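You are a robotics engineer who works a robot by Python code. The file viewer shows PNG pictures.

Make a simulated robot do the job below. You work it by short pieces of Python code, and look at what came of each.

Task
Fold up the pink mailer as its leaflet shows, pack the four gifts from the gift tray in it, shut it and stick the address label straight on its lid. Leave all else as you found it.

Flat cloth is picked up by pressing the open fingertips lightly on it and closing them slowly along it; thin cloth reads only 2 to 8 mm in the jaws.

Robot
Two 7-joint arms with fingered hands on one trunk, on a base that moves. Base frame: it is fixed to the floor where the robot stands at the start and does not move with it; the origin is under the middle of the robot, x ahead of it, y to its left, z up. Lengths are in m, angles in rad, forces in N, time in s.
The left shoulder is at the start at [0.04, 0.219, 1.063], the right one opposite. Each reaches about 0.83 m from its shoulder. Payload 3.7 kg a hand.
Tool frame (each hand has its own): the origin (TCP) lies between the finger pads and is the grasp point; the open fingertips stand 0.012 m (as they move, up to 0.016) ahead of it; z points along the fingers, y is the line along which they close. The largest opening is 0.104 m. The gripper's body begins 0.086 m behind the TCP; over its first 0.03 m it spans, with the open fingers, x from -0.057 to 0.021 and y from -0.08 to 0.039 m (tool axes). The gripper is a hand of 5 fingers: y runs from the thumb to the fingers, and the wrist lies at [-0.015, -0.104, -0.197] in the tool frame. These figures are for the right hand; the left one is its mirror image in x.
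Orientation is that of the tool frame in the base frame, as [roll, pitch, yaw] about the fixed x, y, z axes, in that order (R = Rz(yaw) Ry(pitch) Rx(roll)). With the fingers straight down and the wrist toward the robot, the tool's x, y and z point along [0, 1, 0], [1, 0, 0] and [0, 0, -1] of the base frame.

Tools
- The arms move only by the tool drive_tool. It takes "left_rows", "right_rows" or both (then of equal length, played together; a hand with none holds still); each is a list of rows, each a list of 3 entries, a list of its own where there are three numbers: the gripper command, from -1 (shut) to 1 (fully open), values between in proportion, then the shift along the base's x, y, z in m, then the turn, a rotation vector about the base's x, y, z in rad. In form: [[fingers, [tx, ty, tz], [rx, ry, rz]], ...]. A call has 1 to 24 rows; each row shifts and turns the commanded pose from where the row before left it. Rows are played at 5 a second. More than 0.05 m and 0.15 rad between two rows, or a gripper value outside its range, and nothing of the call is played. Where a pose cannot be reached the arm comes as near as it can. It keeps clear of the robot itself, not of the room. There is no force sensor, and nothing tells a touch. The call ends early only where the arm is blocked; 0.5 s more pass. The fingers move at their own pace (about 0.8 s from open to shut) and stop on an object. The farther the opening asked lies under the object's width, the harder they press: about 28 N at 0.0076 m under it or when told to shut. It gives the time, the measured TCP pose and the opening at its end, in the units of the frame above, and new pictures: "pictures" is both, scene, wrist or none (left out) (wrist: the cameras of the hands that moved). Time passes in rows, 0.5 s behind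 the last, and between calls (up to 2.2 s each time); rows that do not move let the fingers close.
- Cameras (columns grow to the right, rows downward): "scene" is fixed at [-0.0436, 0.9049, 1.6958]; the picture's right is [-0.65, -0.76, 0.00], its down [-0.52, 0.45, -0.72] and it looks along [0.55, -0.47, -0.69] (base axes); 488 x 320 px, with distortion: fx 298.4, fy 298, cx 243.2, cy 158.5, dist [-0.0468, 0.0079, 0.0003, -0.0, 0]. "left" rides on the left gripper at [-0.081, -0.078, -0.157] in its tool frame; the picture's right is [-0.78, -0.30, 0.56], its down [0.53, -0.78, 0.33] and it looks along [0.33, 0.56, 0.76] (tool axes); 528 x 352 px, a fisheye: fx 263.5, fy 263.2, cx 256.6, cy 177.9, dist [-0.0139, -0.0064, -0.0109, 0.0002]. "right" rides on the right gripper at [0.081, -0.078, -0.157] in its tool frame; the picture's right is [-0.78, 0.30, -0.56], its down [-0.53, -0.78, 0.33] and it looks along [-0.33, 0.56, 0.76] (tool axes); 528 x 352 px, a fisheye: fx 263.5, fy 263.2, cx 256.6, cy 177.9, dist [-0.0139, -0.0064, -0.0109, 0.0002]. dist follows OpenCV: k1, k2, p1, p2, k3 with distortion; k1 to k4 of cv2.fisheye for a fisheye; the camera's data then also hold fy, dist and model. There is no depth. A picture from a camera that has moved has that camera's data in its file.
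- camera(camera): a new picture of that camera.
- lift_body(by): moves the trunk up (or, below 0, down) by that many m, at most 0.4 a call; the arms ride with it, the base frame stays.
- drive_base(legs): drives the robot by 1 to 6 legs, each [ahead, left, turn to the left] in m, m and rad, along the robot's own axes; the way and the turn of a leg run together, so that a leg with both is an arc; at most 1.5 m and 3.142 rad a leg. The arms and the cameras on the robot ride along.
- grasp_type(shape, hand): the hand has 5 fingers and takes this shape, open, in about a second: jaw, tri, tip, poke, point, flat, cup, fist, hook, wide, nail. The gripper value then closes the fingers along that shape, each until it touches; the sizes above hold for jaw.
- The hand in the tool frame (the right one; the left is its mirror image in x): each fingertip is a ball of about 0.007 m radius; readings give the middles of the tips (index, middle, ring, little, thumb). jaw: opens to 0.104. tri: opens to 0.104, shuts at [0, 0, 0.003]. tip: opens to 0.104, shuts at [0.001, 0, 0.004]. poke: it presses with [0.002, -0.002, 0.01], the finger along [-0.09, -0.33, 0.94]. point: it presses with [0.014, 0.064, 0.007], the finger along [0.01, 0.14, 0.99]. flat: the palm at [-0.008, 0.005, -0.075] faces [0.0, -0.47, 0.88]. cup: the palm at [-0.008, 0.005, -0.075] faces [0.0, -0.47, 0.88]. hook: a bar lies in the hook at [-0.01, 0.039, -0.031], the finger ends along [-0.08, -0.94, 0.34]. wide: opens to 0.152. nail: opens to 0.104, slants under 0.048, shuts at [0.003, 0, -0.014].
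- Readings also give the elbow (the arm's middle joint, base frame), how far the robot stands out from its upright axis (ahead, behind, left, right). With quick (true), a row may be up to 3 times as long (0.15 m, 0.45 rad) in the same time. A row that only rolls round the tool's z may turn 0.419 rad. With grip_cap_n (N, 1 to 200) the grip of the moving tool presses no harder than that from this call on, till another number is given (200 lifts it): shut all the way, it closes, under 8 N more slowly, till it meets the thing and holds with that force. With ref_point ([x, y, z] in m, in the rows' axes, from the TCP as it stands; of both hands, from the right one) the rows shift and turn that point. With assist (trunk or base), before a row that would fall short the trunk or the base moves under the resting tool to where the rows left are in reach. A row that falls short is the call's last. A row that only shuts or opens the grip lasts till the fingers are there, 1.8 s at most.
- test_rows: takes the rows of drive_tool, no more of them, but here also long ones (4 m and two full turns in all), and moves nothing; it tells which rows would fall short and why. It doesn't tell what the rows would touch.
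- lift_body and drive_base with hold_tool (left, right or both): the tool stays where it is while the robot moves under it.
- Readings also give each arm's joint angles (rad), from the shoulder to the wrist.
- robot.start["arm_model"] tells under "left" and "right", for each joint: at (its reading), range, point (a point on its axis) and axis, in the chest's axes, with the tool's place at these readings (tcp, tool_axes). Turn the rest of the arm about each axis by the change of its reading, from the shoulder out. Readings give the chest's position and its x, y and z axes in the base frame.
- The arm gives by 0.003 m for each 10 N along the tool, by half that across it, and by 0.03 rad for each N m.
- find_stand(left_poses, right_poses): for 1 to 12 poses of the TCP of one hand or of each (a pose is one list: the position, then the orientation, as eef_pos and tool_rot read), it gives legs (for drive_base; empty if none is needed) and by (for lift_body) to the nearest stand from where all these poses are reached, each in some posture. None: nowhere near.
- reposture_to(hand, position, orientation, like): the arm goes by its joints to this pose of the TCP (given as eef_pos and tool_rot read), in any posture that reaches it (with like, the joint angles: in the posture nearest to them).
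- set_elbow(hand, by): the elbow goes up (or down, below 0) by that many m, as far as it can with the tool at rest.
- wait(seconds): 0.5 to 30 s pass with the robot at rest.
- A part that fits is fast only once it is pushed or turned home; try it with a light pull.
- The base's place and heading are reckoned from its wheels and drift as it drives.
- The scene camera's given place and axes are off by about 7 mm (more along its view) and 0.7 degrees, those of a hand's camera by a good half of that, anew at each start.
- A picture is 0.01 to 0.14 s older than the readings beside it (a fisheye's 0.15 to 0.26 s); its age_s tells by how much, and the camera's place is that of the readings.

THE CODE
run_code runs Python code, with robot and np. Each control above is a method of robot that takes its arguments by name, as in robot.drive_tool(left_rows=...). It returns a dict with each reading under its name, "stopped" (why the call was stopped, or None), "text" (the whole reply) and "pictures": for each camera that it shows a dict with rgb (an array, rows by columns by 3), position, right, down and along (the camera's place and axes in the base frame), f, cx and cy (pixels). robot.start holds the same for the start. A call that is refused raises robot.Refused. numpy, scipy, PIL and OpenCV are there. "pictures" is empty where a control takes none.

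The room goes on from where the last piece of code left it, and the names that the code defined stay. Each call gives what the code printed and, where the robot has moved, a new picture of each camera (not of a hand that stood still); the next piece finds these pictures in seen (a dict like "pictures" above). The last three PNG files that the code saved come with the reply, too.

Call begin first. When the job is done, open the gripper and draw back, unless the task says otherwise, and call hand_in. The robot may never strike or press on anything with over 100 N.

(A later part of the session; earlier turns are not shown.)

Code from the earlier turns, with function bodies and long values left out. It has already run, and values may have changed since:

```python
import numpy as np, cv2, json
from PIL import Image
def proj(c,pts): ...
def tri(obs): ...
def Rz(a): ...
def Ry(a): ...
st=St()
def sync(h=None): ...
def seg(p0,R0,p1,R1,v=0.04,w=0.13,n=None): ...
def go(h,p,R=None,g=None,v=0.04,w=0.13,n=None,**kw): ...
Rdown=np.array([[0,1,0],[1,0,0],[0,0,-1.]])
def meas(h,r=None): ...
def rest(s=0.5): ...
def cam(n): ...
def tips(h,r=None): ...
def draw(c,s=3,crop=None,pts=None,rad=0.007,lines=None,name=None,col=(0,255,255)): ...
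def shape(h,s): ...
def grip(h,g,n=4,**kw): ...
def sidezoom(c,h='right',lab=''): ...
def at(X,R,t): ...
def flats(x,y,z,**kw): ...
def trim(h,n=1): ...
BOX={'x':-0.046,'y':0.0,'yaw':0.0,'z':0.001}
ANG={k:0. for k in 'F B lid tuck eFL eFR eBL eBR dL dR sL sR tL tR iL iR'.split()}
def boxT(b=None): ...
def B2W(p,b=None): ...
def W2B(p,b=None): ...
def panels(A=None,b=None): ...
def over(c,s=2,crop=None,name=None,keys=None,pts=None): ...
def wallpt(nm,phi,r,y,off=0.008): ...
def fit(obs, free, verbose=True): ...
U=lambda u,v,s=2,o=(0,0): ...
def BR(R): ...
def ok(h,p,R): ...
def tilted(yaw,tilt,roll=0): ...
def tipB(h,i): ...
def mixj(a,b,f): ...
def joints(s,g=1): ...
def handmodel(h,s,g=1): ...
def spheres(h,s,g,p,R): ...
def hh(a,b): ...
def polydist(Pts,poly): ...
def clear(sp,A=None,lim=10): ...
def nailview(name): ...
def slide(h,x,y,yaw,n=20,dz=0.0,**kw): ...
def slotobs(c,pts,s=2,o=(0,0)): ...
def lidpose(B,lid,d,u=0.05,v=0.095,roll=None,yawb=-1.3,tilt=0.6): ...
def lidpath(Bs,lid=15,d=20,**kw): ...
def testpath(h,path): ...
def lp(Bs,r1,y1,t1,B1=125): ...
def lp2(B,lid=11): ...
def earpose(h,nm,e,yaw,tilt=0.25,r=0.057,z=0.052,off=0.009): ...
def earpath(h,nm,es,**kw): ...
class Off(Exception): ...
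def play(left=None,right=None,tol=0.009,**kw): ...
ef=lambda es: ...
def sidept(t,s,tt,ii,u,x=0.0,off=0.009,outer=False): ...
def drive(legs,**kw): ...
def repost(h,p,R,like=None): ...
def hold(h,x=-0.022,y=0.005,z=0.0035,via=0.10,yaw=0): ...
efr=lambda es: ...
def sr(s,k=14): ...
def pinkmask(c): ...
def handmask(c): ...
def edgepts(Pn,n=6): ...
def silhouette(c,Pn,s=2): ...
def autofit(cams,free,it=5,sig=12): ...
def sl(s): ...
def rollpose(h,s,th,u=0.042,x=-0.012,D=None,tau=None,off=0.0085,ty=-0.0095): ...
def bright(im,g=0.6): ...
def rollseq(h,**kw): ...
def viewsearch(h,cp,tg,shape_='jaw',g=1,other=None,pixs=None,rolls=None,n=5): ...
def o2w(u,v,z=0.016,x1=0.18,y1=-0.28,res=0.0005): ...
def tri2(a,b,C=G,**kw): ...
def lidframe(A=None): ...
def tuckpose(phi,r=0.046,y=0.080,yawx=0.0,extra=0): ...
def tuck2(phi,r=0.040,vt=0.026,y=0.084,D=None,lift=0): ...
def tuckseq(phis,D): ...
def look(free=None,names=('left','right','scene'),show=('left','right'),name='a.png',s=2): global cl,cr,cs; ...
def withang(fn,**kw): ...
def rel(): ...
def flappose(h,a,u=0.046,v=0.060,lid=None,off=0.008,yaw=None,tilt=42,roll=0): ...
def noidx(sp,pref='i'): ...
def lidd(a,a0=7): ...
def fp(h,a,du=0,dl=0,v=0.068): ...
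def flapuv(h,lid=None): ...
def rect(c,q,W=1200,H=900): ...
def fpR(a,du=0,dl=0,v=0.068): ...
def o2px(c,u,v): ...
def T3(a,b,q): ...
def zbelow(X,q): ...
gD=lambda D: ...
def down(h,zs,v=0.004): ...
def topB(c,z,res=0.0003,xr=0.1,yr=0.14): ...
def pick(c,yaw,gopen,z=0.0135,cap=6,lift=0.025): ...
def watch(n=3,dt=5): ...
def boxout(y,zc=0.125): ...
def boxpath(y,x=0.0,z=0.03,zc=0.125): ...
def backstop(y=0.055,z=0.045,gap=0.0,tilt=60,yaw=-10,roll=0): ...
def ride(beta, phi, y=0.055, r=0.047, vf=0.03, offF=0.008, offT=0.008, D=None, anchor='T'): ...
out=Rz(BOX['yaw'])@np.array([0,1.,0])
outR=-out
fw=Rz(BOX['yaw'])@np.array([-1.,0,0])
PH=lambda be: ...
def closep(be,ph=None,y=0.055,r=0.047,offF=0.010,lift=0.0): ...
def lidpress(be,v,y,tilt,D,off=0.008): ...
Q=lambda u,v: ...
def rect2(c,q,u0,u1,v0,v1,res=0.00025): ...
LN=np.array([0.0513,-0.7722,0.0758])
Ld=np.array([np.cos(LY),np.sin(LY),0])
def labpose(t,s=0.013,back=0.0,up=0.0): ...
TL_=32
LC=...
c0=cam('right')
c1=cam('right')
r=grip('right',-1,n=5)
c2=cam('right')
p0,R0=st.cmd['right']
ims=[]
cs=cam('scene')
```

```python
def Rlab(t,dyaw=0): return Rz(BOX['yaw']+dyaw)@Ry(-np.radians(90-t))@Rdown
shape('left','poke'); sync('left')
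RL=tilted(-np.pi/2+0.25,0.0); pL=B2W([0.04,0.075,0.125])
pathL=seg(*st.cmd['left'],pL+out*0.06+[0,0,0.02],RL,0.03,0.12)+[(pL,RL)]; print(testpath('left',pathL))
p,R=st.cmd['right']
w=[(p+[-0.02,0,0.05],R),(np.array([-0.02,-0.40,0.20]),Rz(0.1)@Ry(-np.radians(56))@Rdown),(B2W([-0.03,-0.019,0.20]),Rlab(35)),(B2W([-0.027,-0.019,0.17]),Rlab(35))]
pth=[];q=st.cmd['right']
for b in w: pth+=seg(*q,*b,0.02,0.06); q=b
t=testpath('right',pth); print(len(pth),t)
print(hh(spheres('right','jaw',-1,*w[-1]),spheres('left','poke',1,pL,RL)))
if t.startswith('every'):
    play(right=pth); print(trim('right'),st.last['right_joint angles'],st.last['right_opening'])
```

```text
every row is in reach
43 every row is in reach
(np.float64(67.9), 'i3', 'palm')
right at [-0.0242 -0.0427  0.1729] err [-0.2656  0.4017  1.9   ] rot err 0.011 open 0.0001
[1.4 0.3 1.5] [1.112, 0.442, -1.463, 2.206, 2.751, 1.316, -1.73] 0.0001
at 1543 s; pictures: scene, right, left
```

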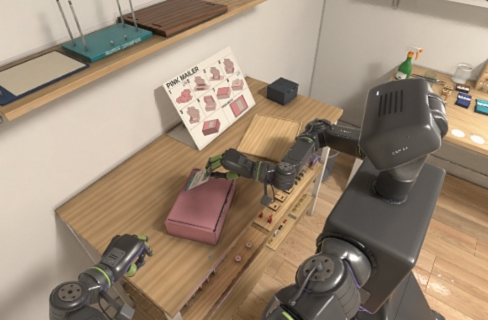

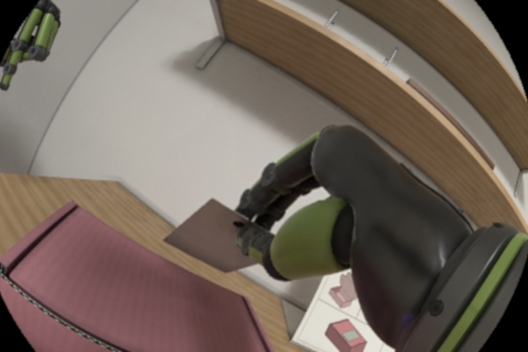

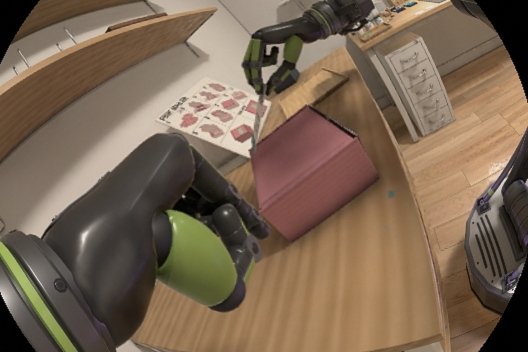

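```python
RL=tilted(-np.pi/2+0.15,0.0); pL=B2W([0.095,0.075,0.13])
pathL=seg(*st.cmd['left'],pL+out*0.06+[0,0,0.02],RL,0.03,0.12)+seg(pL+out*0.06+[0,0,0.02],RL,pL,RL,0.03,0.12); t=testpath('left',pathL); print(t,[c for c in (clear(spheres('left','poke',1,q[0],q[1]),lim=20) for q in pathL) if c])
if t.startswith('every'):
    play(left=pathL); print(trim('left'),st.last['left_joint angles'])
    cl,cr=cam('left'),cam('right')
    over(cl,4,(220,20,528,330),keys=['lid','F','tL','tR'],name='a.png'); over(cr,4,(0,150,310,352),keys=['lid','F','tL','tR'],name='b.png')
```

```text
every row is in reach []
left at [0.053  0.0913 0.1302] err [-1.103   1.6716 -0.8   ] rot err 0.004 open 0.0
[-1.1  0.7  0.2] [1.408, 0.796, -1.199, 1.456, 1.679, -1.213, -0.419]
at 1546 s; pictures: scene, left, a.png, b.png
```

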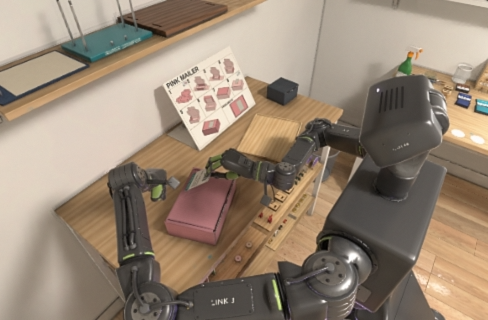

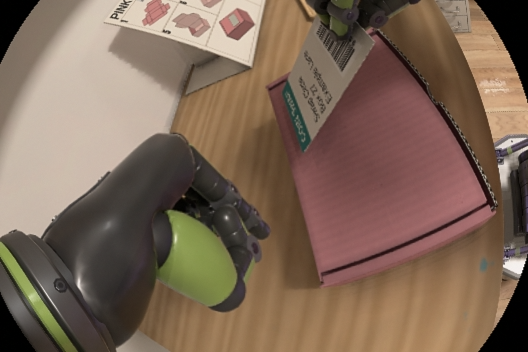

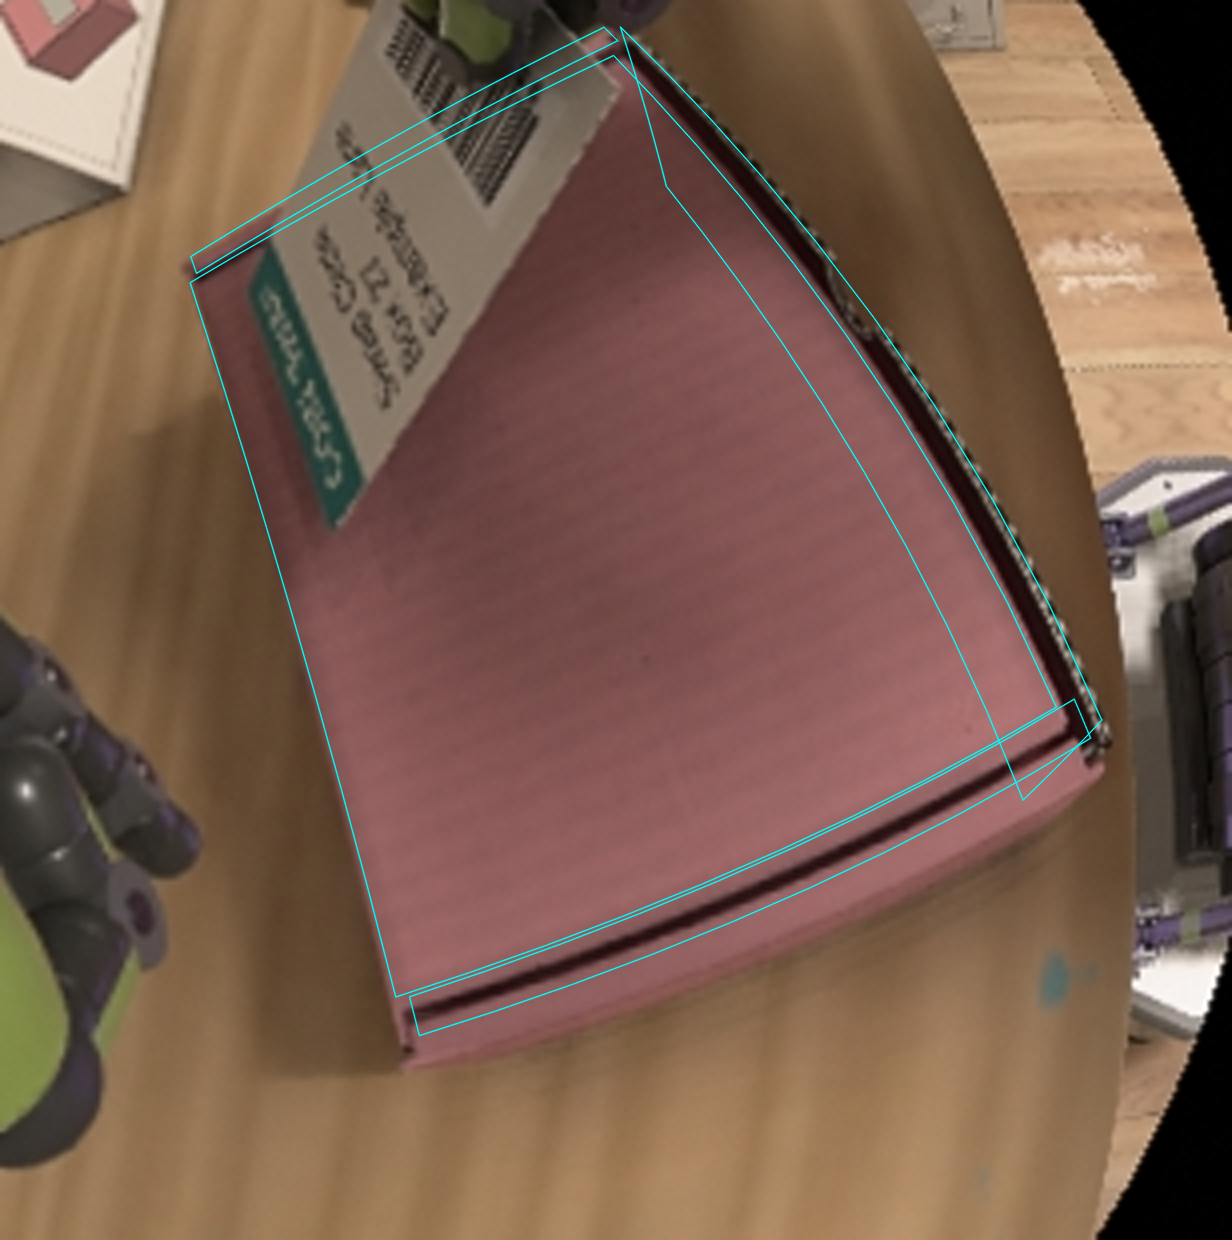

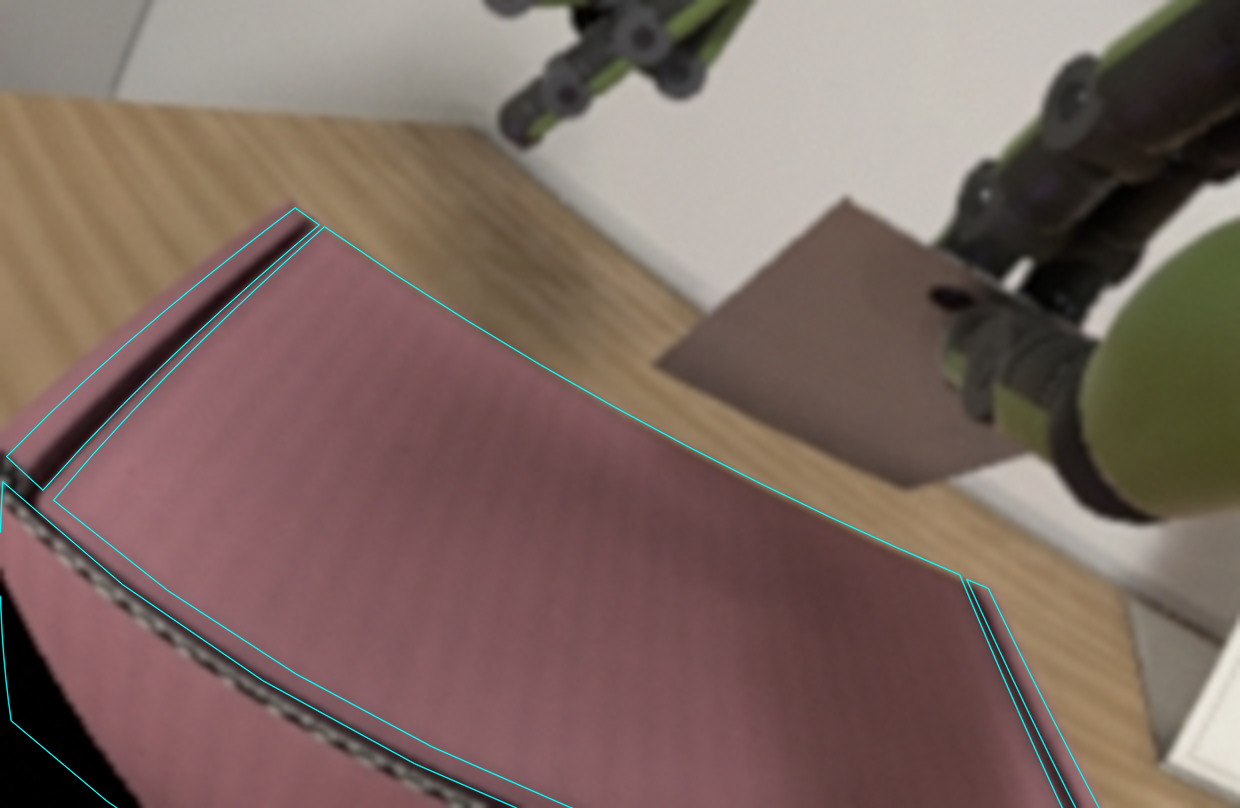

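```python
QL=lambda u,v:U(u,v,4,(220,20)); QR=lambda u,v:U(u,v,4,(0,150))
PT={'FL':((335,529),(652,363)),'FR':((248,292),(910,490)),'NL':((618,92),(846,197)),'lidBL':((402,1012),(318,222)),'lidFL':((1066,727),(42,497)),'lidBR':((190,282),(962,575))}
X={}
for k,(a,b) in PT.items():
    X[k],e=tri([(cl,*QL(*a)),(cr,*QR(*b))]); print(k,(W2B(X[k])*1000).round(1),np.round(e,4))
for a,b in (('FL','FR'),('NL','FL'),('lidFL','lidBL'),('lidBL','lidBR')):
    d=W2B(X[b])-W2B(X[a]); print(a,b,np.linalg.norm(d).round(4),np.degrees(np.arctan2(d[1],d[0])).round(1),np.degrees(np.arcsin(d[2]/np.linalg.norm(d))).round(1))
p,R=meas('right'); print({k:((X[k]-p)@R*1000).round(1) for k in ('FL','FR','NL')},W2B(p))
Image.fromarray(topB(cl,0.0745)).save('a.png'); rest()
```

```text
Traceback (most recent call last):
  File "code191", line 5, in <module>
    X[k],e=tri([(cl,*QL(*a)),(cr,*QR(*b))]); print(k,(W2B(X[k])*1000).round(1),np.round(e,4))
                     ~~^^^^
  File "code191", line 1, in <lambda>
    QL=lambda u,v:U(u,v,4,(220,20)); QR=lambda u,v:U(u,v,4,(0,150))
                  ~^^^^^^^^^^^^^^^^
  File "code32", line 20, in <lambda>
    U=lambda u,v,s=2,o=(0,0):np.array(up(u,v,s,o))
                                      ~~^^^^^^^^^
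TypeError: 'float' object is not callable
at 1546 s; pictures: none, as the robot has not moved
```

```python
def up(u,v,s=2,o=(0,0)): return ((u+.5)/s-.5+o[0],(v+.5)/s-.5+o[1])
X={}
for k,(a,b) in PT.items():
    X[k],e=tri([(cl,*QL(*a)),(cr,*QR(*b))]); print(k,(W2B(X[k])*1000).round(1),np.round(e,4))
for a,b in (('FL','FR'),('NL','FL'),('lidFL','lidBL'),('lidBL','lidBR')):
    d=W2B(X[b])-W2B(X[a]); print(a,b,np.linalg.norm(d).round(4),np.degrees(np.arctan2(d[1],d[0])).round(1),np.degrees(np.arcsin(d[2]/np.linalg.norm(d))).round(1))
p,R=meas('right'); print({k:((X[k]-p)@R*1000).round(1) for k in ('FL','FR','NL')},W2B(p))
Image.fromarray(topB(cl,0.0745)).save('a.png'); rest()
```

```text
FL [54.3 14.4 99.9] [0.001 0.001]
FR [ 54.6 -63.4 100.8] [0.002 0.002]
NL [-31.2  17.4 174.3] [0.0016 0.0016]
lidBL [ 78.  110.8  73.3] [0.0008 0.0008]
lidFL [-72.1 111.4  69.4] [0.0012 0.0012]
lidBR [  78.3 -108.6   73.4] [0.0004 0.0004]
FL FR 0.0778 -89.8 0.7
NL FL 0.1134 -2.1 -41.0
lidFL lidBL 0.1502 -0.2 1.5
lidBL lidBR 0.2195 -89.9 0.0
{'FL': array([ 33.9, -13.1, 106.3]), 'FR': array([-43.8, -11.9, 106.3]), 'NL': array([36.7, -1.1, -6.4])} [-0.0255 -0.0193  0.1715]
at 1547 s; pictures: scene, a.png
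```

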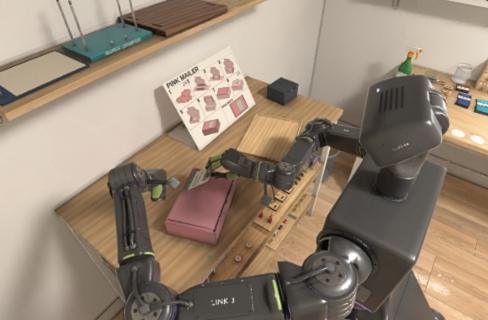

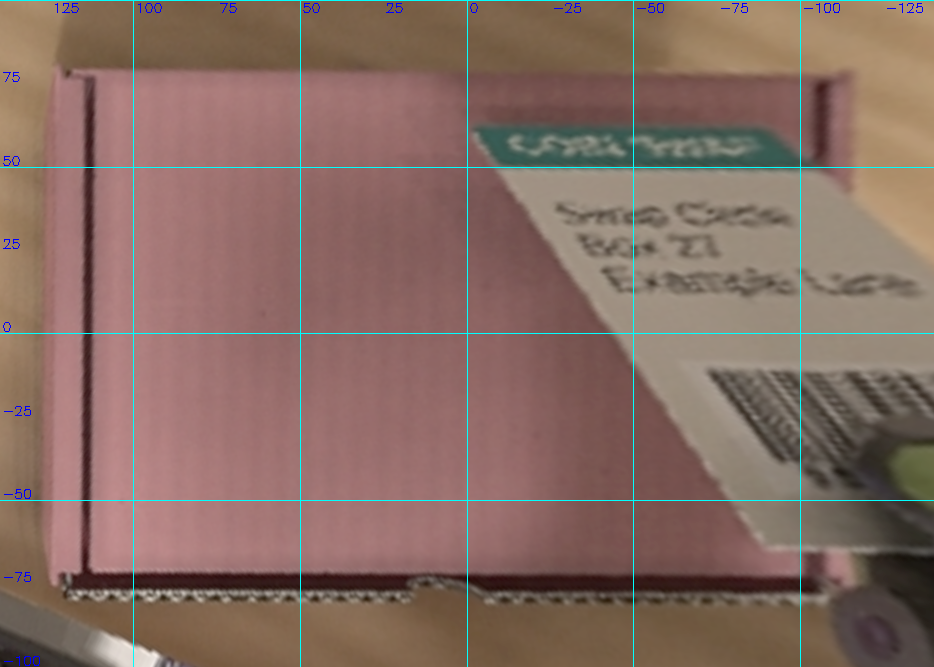

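```python
ANG.update(lid=92.3,B=89,F=88)
EE=np.array([0.058,-0.0178,0.0758])
def laypose(gam,t,h=0.0,Lp=0.1045,dy=0.0045,dx=0.0,dyaw=0.0):
    P_=EE+Rz(dyaw)@np.array([-Lp*np.cos(np.radians(gam)),dy,0])+[dx,0,Lp*np.sin(np.radians(gam))+h]
    R=Rlab(t,dyaw); return at(B2W(P_),R,[0,-0.002,0.003]),R
print(np.array(st.last['right_fingertips'])*1000)
for gam,t in [(41,35),(25,32),(18,30),(15,30),(13,32),(12,35),(11,38),(10,40)]:
    p,R=laypose(gam,t); sp=spheres('right','jaw',-1,p,R); k=[i for i,n in enumerate(sp[2]) if n[0] in 'tp' or n=='camera']
    sp=(sp[0][k],sp[1][k],[sp[2][i] for i in k])
    print(gam,t,W2B(p),{k:v for k,v in clear(sp,lim=12).items() if k in('lid','F','table')},p+R@[-0.015,-0.104,-0.197])
pth=[laypose(41,35,h=h) for h in (0.02,0.01,0)]+[laypose(g,t) for g,t in zip(np.linspace(39,13,10),np.linspace(35,33,10))]
p,R=pth[-1]; pth+=[(p+fw*d,R) for d in (0.02,0.04,0.06)]
print(testpath('right',pth))
```

```text
[[  8.8   4.1   4.6]
 [ -8.8   4.8   3.3]
 [-25.2  -4.8 -64.8]
 [-36.7  -4.9 -70.9]
 [ -0.1  -5.8   2.4]]
41 35 [-0.0222 -0.0133  0.1477] {} [-0.2209 -0.1326  0.1765]
25 32 [-0.0382 -0.0133  0.1232] {} [-0.2368 -0.1391  0.1404]
18 30 [-0.043  -0.0133  0.1113] {} [-0.2417 -0.141   0.1208]
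15 30 [-0.0445 -0.0133  0.1061] {} [-0.2431 -0.1416  0.1155]
13 32 [-0.0453 -0.0133  0.1026] {} [-0.2434 -0.1417  0.1198]
12 35 [-0.0455 -0.0133  0.1009] {} [-0.2426 -0.1414  0.1297]
11 38 [-0.0457 -0.0133  0.0992] {} [-0.2411 -0.1408  0.1395]
10 40 [-0.0459 -0.0133  0.0974] {'lid': (10.7, 't3')} [-0.2399 -0.1403  0.1454]
every row is in reach
at 1547 s; pictures: scene
```

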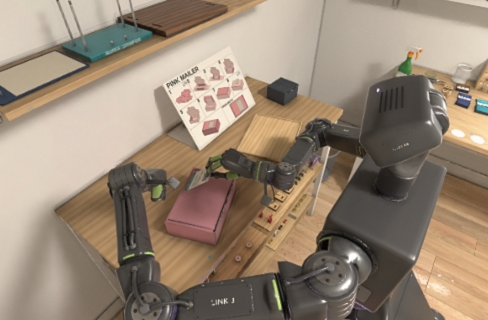

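```python
go('right',*laypose(41,35,h=0.006),v=0.004,quiet=True); print(trim('right',2),st.last['right_joint angles'])
cl,cr=cam('left'),cam('right')
TGT=B2W(np.array([[0.058,0.0207,0.074],[0.058,-0.0563,0.074],[-0.056,-0.0563,0.072],[-0.056,0.0207,0.072],[0.058,0.0207,0.074]]))
draw(cl,6,(250,20,450,220),lines=[TGT],name='a.png'); draw(cr,6,(110,170,310,330),lines=[TGT],name='b.png')
```

```text
[0.1 0.4 0.6] [1.072, 0.428, -1.494, 2.161, 2.686, 1.283, -1.698]
at 1551 s; pictures: scene, right, a.png, b.png
```

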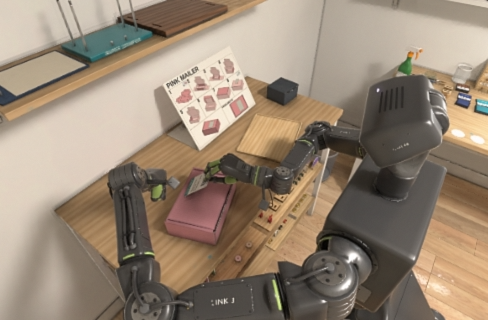

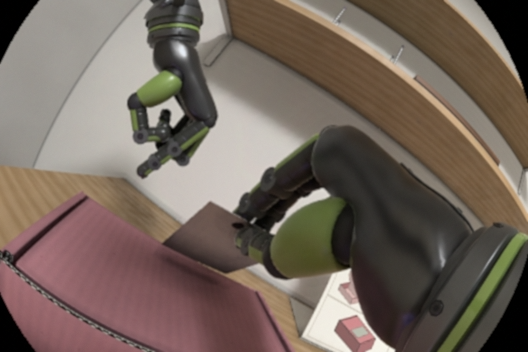

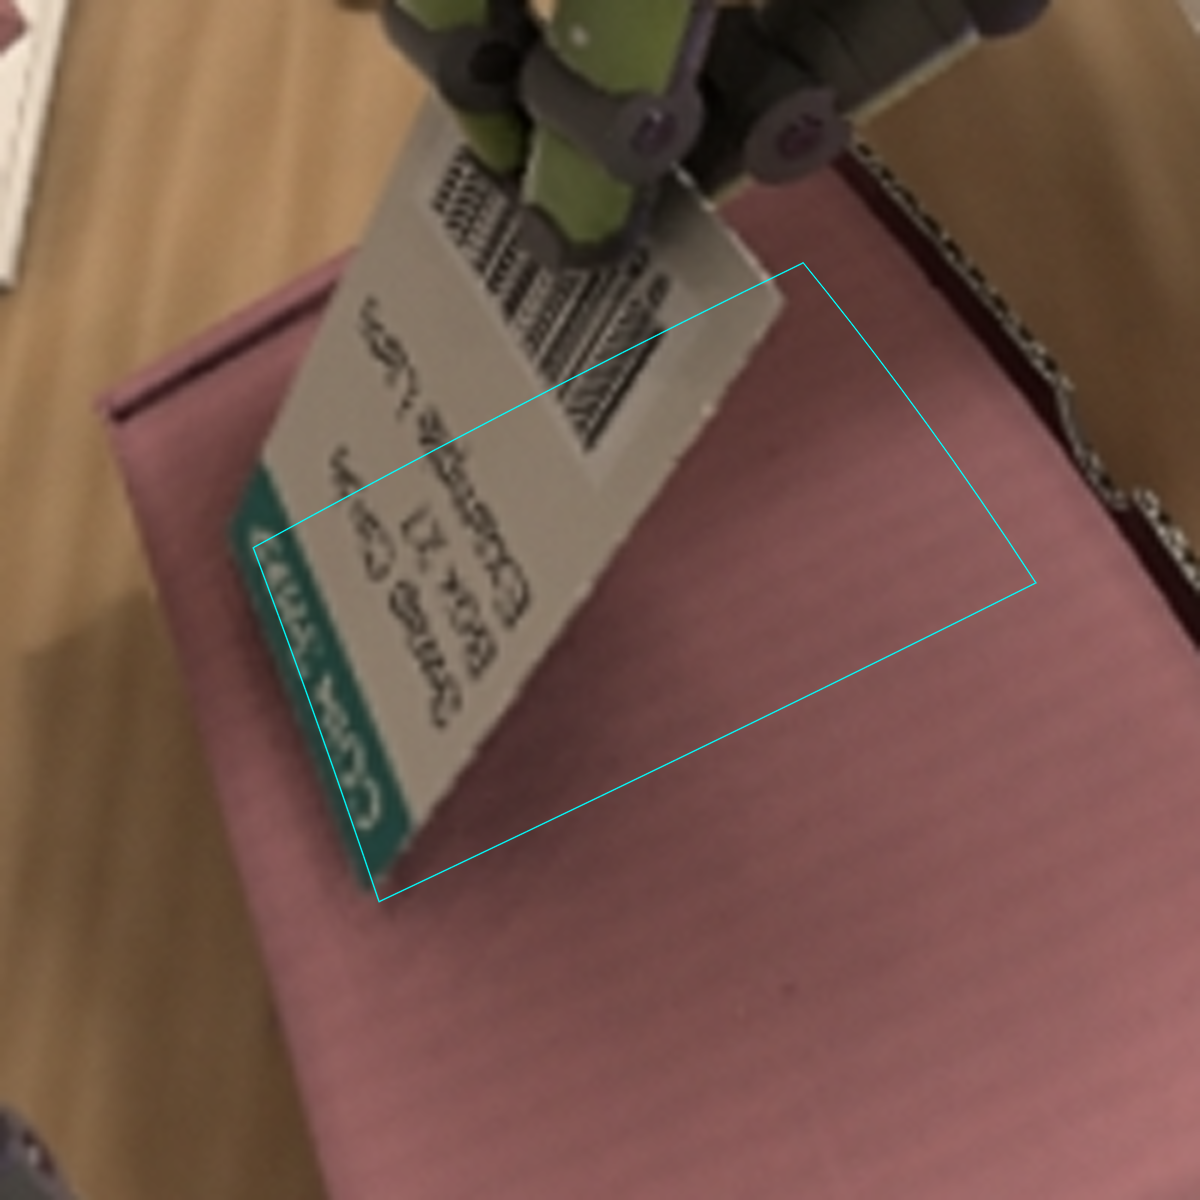

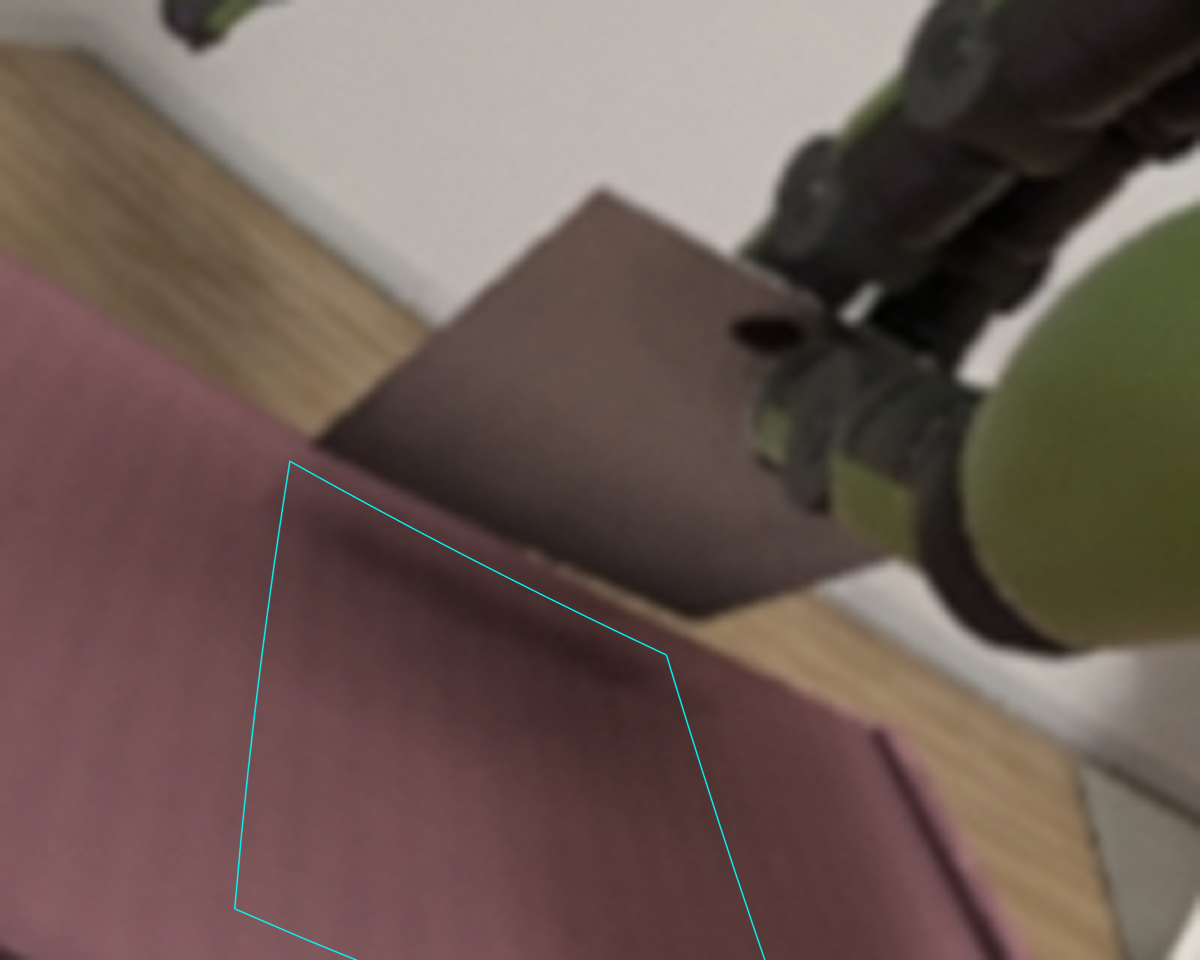

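```python
s=[laypose(41,35,h=h,dx=-0.001) for h in (0.004,0.002,0,-0.002)]+[laypose(g,t,h=-0.002,dx=-0.001) for g,t in zip(np.linspace(40,22,14),np.linspace(35,31,14))]
play(right=s); rest(); print(st.last['right_opening'])
cl,cr=cam('left'),cam('right')
draw(cl,6,(250,20,450,220),lines=[TGT],name='a.png'); draw(cr,6,(110,150,310,310),lines=[TGT],name='b.png')
```

```text
right at [-0.0405 -0.0433  0.1169] err [-1.0889 -0.0235 -0.3058] rot err 0.005 open 0.0
0.0
at 1555 s; pictures: scene, right, a.png, b.png
```

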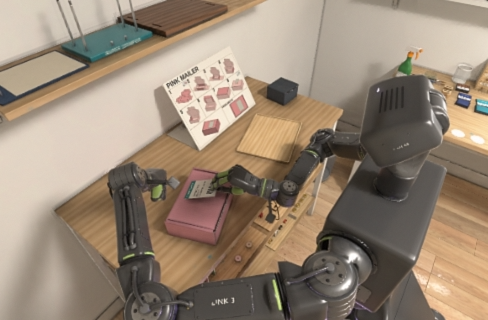

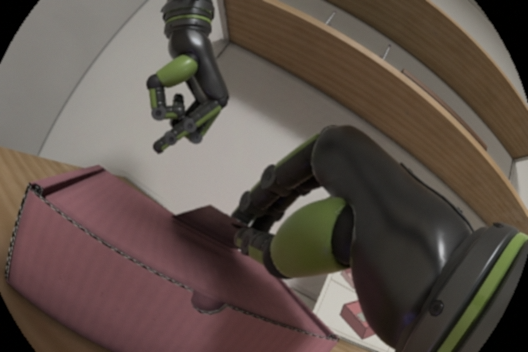

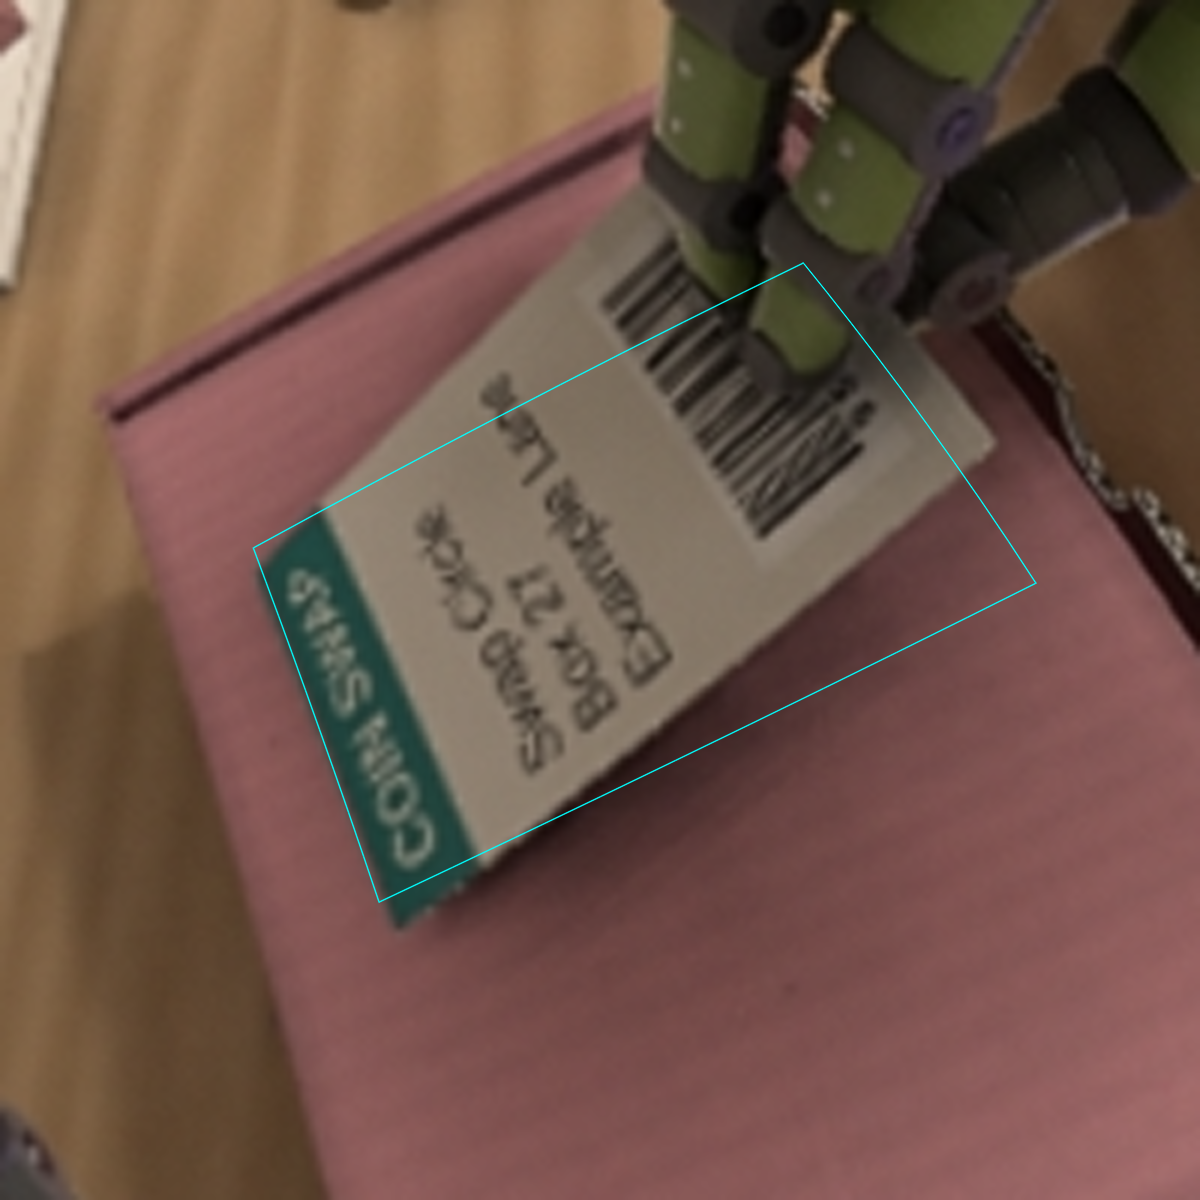

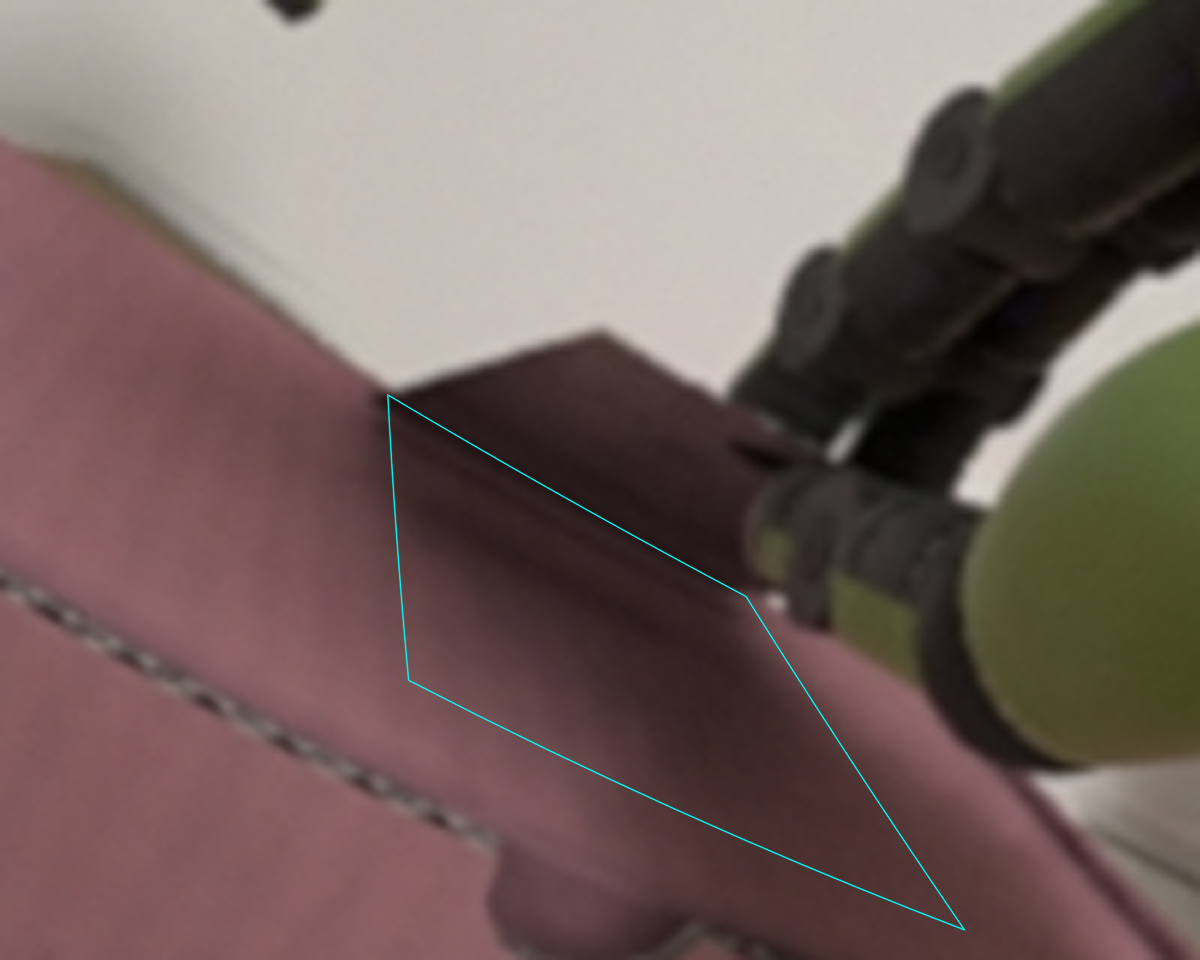

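```python
s=[laypose(g,t,h=-0.002,dx=-0.001) for g,t in zip(np.linspace(21,13,8),np.linspace(31,30,8))]
play(right=s); rest(); print(st.last['right_opening'],tipB('right',4))
cl,cr=cam('left'),cam('right')
Image.fromarray(topB(cl,0.0735,res=0.0002,xr=0.09,yr=0.13)).save('a.png'); draw(cr,6,(110,150,330,330),name='b.png')
```

```text
right at [-0.0451 -0.0452  0.1015] err [-1.1107 -0.061  -0.0394] rot err 0.005 open 0.0
0.0 [-48.2 -13.   93.2]
at 1558 s; pictures: scene, right, a.png, b.png
```

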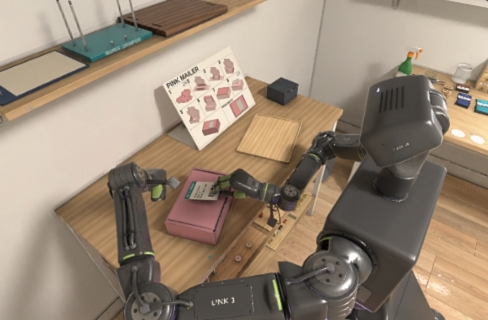

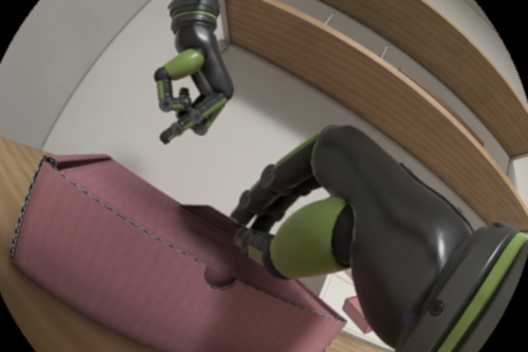

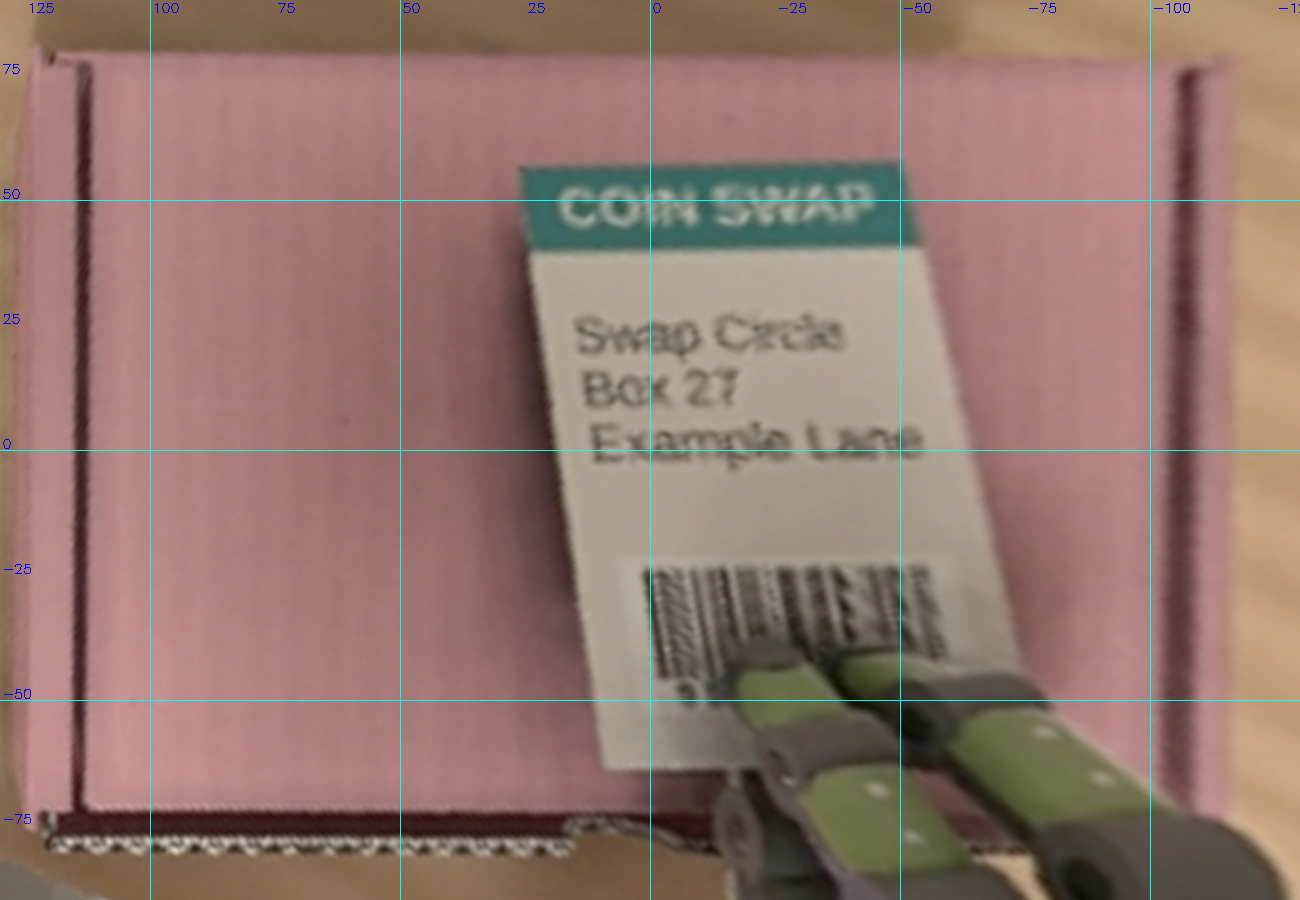

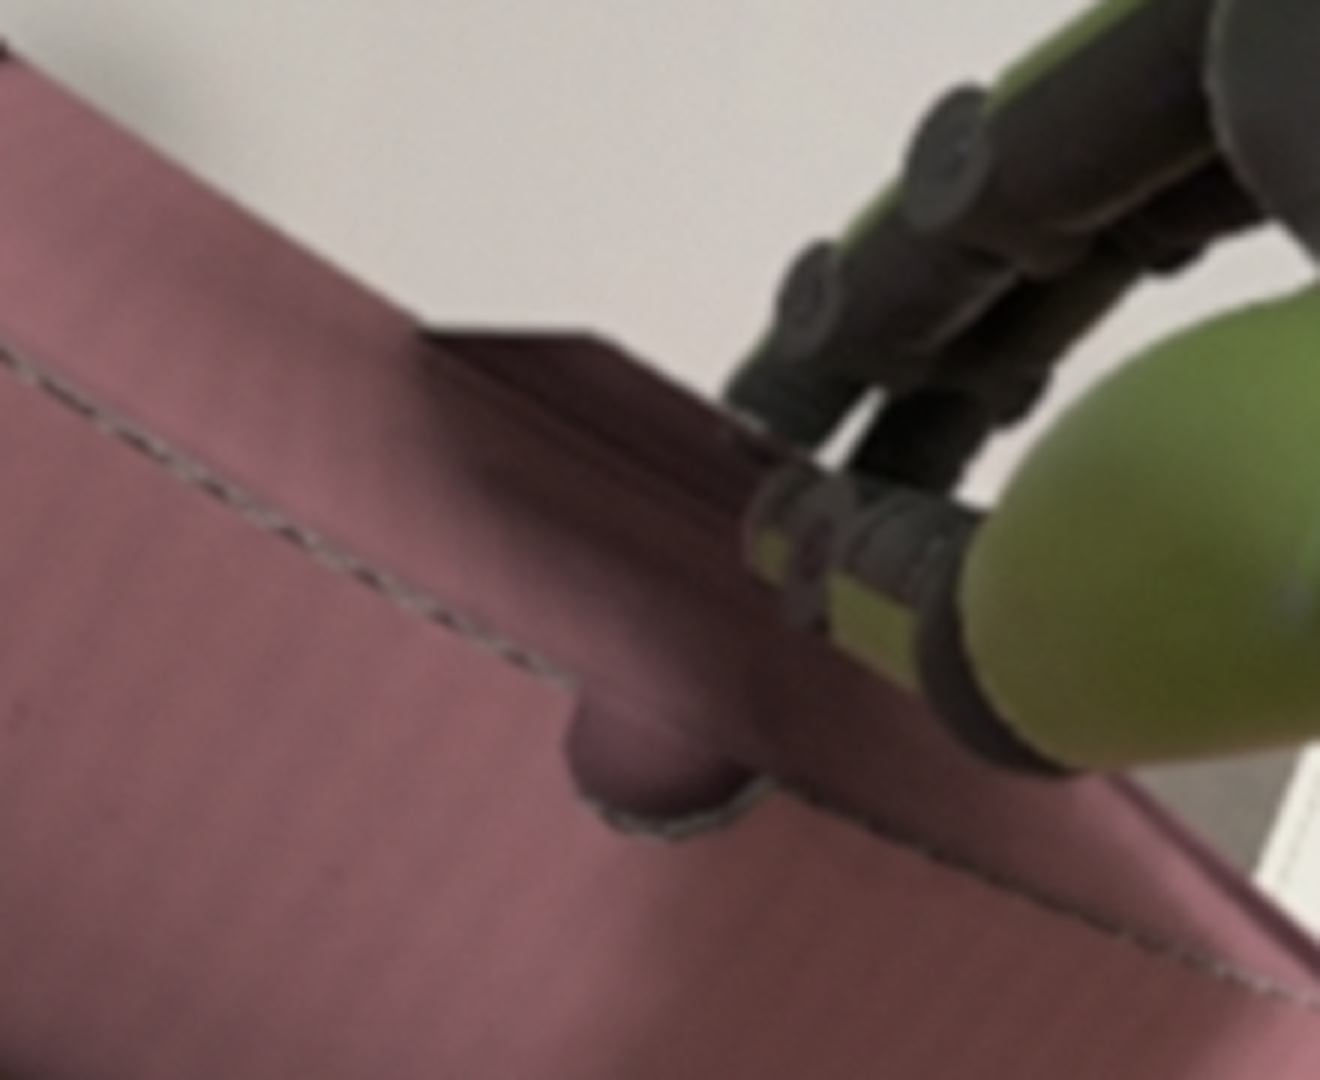

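```python
p,R=st.cmd['right']; go('right',p+outR*0.001-fw*0.001,Rz(-np.radians(1.8))@R,n=4,quiet=True); rest(1)
cl=cam('left'); im=topB(cl,0.0735,res=0.0002,xr=0.09,yr=0.13); Image.fromarray(im).save('a.png')
def rawB(c,z,res=0.0002,xr=0.09,yr=0.13):
    xs=np.arange(xr,-xr,-res); ys=np.arange(yr,-yr,-res); X_,Y_=np.meshgrid(xs,ys,indexing='ij')
    uv=proj(c,B2W(np.c_[X_.ravel(),Y_.ravel(),np.full(X_.size,z)])).reshape(*X_.shape,2).astype(np.float32)
    return cv2.remap(np.ascontiguousarray(c['rgb']),uv[...,0],uv[...,1],cv2.INTER_CUBIC).astype(float)
def edgefit(im,us,v0,v1,fn):
    pts=[]
    for u in us:
        col=cv2.GaussianBlur(fn(im[v0:v1,u-4:u+5].mean(1))[:,None],(1,9),2.5)[:,0]; g=abs(np.gradient(col)); g[:3]=0; g[-3:]=0
        i=g.argmax(); w=g[max(i-5,0):i+6]**2; pts.append((u,v0+(w*np.arange(max(i-5,0),max(i-5,0)+len(w))).sum()/w.sum()))
    pts=np.array(pts); a=np.polyfit(pts[:,0],pts[:,1],1); return round(np.degrees(np.arctan(a[0])),2),round(np.polyval(a,711),1),round(np.std(np.polyval(a,pts[:,0])-pts[:,1]),2)
im=rawB(cl,0.0735)
print('lid back',edgefit(im,range(120,1150,30),30,90,lambda a:a[:,2]/(a[:,1]+1)*100),'label far',edgefit(im,range(560,880,10),135,180,lambda a:a[:,0]),'band',edgefit(im,range(570,890,10),232,280,lambda a:a[:,0]))
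```

```text
lid back (np.float64(0.56), np.float64(55.2), np.float64(1.19)) label far (np.float64(-1.19), np.float64(158.8), np.float64(0.35)) band (np.float64(-1.16), np.float64(244.6), np.float64(0.27))
at 1560 s; pictures: scene, a.png
```

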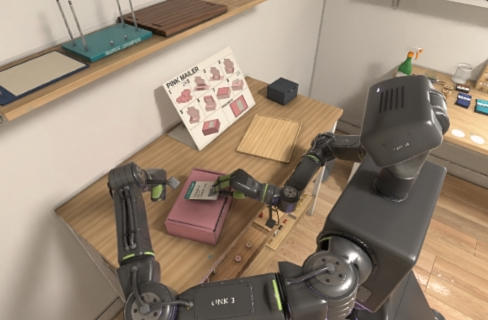

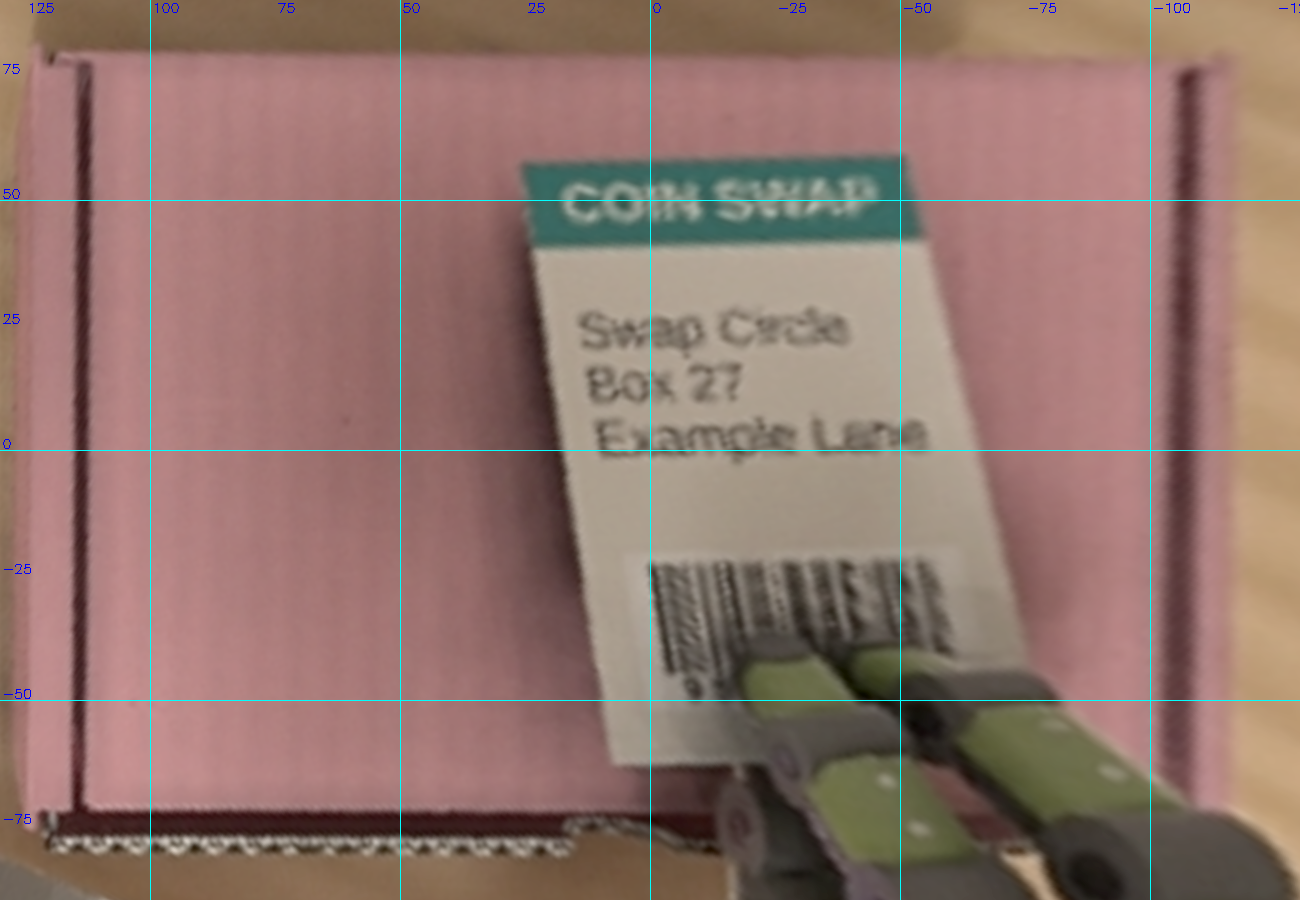

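```python
def labmeas(show=True):
    global cl
    cl=cam('left'); im=rawB(cl,0.0735)
    lb=edgefit(im,range(120,1150,30),30,90,lambda a:a[:,2]/(a[:,1]+1)*100); lf=edgefit(im,range(590,860,10),125,190,lambda a:a[:,0]); bd=edgefit(im,range(590,870,10),225,285,lambda a:a[:,0])
    v=int(lf[1])+8; row=im[v-3:v+4,:,0].mean(0); k=np.where(row[450:1000]<(row[450:1000].min()+np.median(row[300:450]))/2)[0]+450
    print('skew %.2f'%((lf[0]+bd[0])/2-lb[0]),'gap to back %.1f'%((lf[1]-lb[1])*0.2),'right of middle %.1f'%(((k.min()+k.max())/2-633.5)*0.2))
    if show: Image.fromarray(topB(cl,0.0735,res=0.0002,xr=0.09,yr=0.13)).save('a.png')
labmeas(False)
p,R=st.cmd['right']; go('right',p+outR*0.001,Rz(-np.radians(3))@R,n=5,quiet=True); rest(1); labmeas()
```

```text
skew -2.30 gap to back 21.9 right of middle 16.1
skew 0.70 gap to back 21.5 right of middle 21.9
at 1562 s; pictures: scene, right, a.png
```

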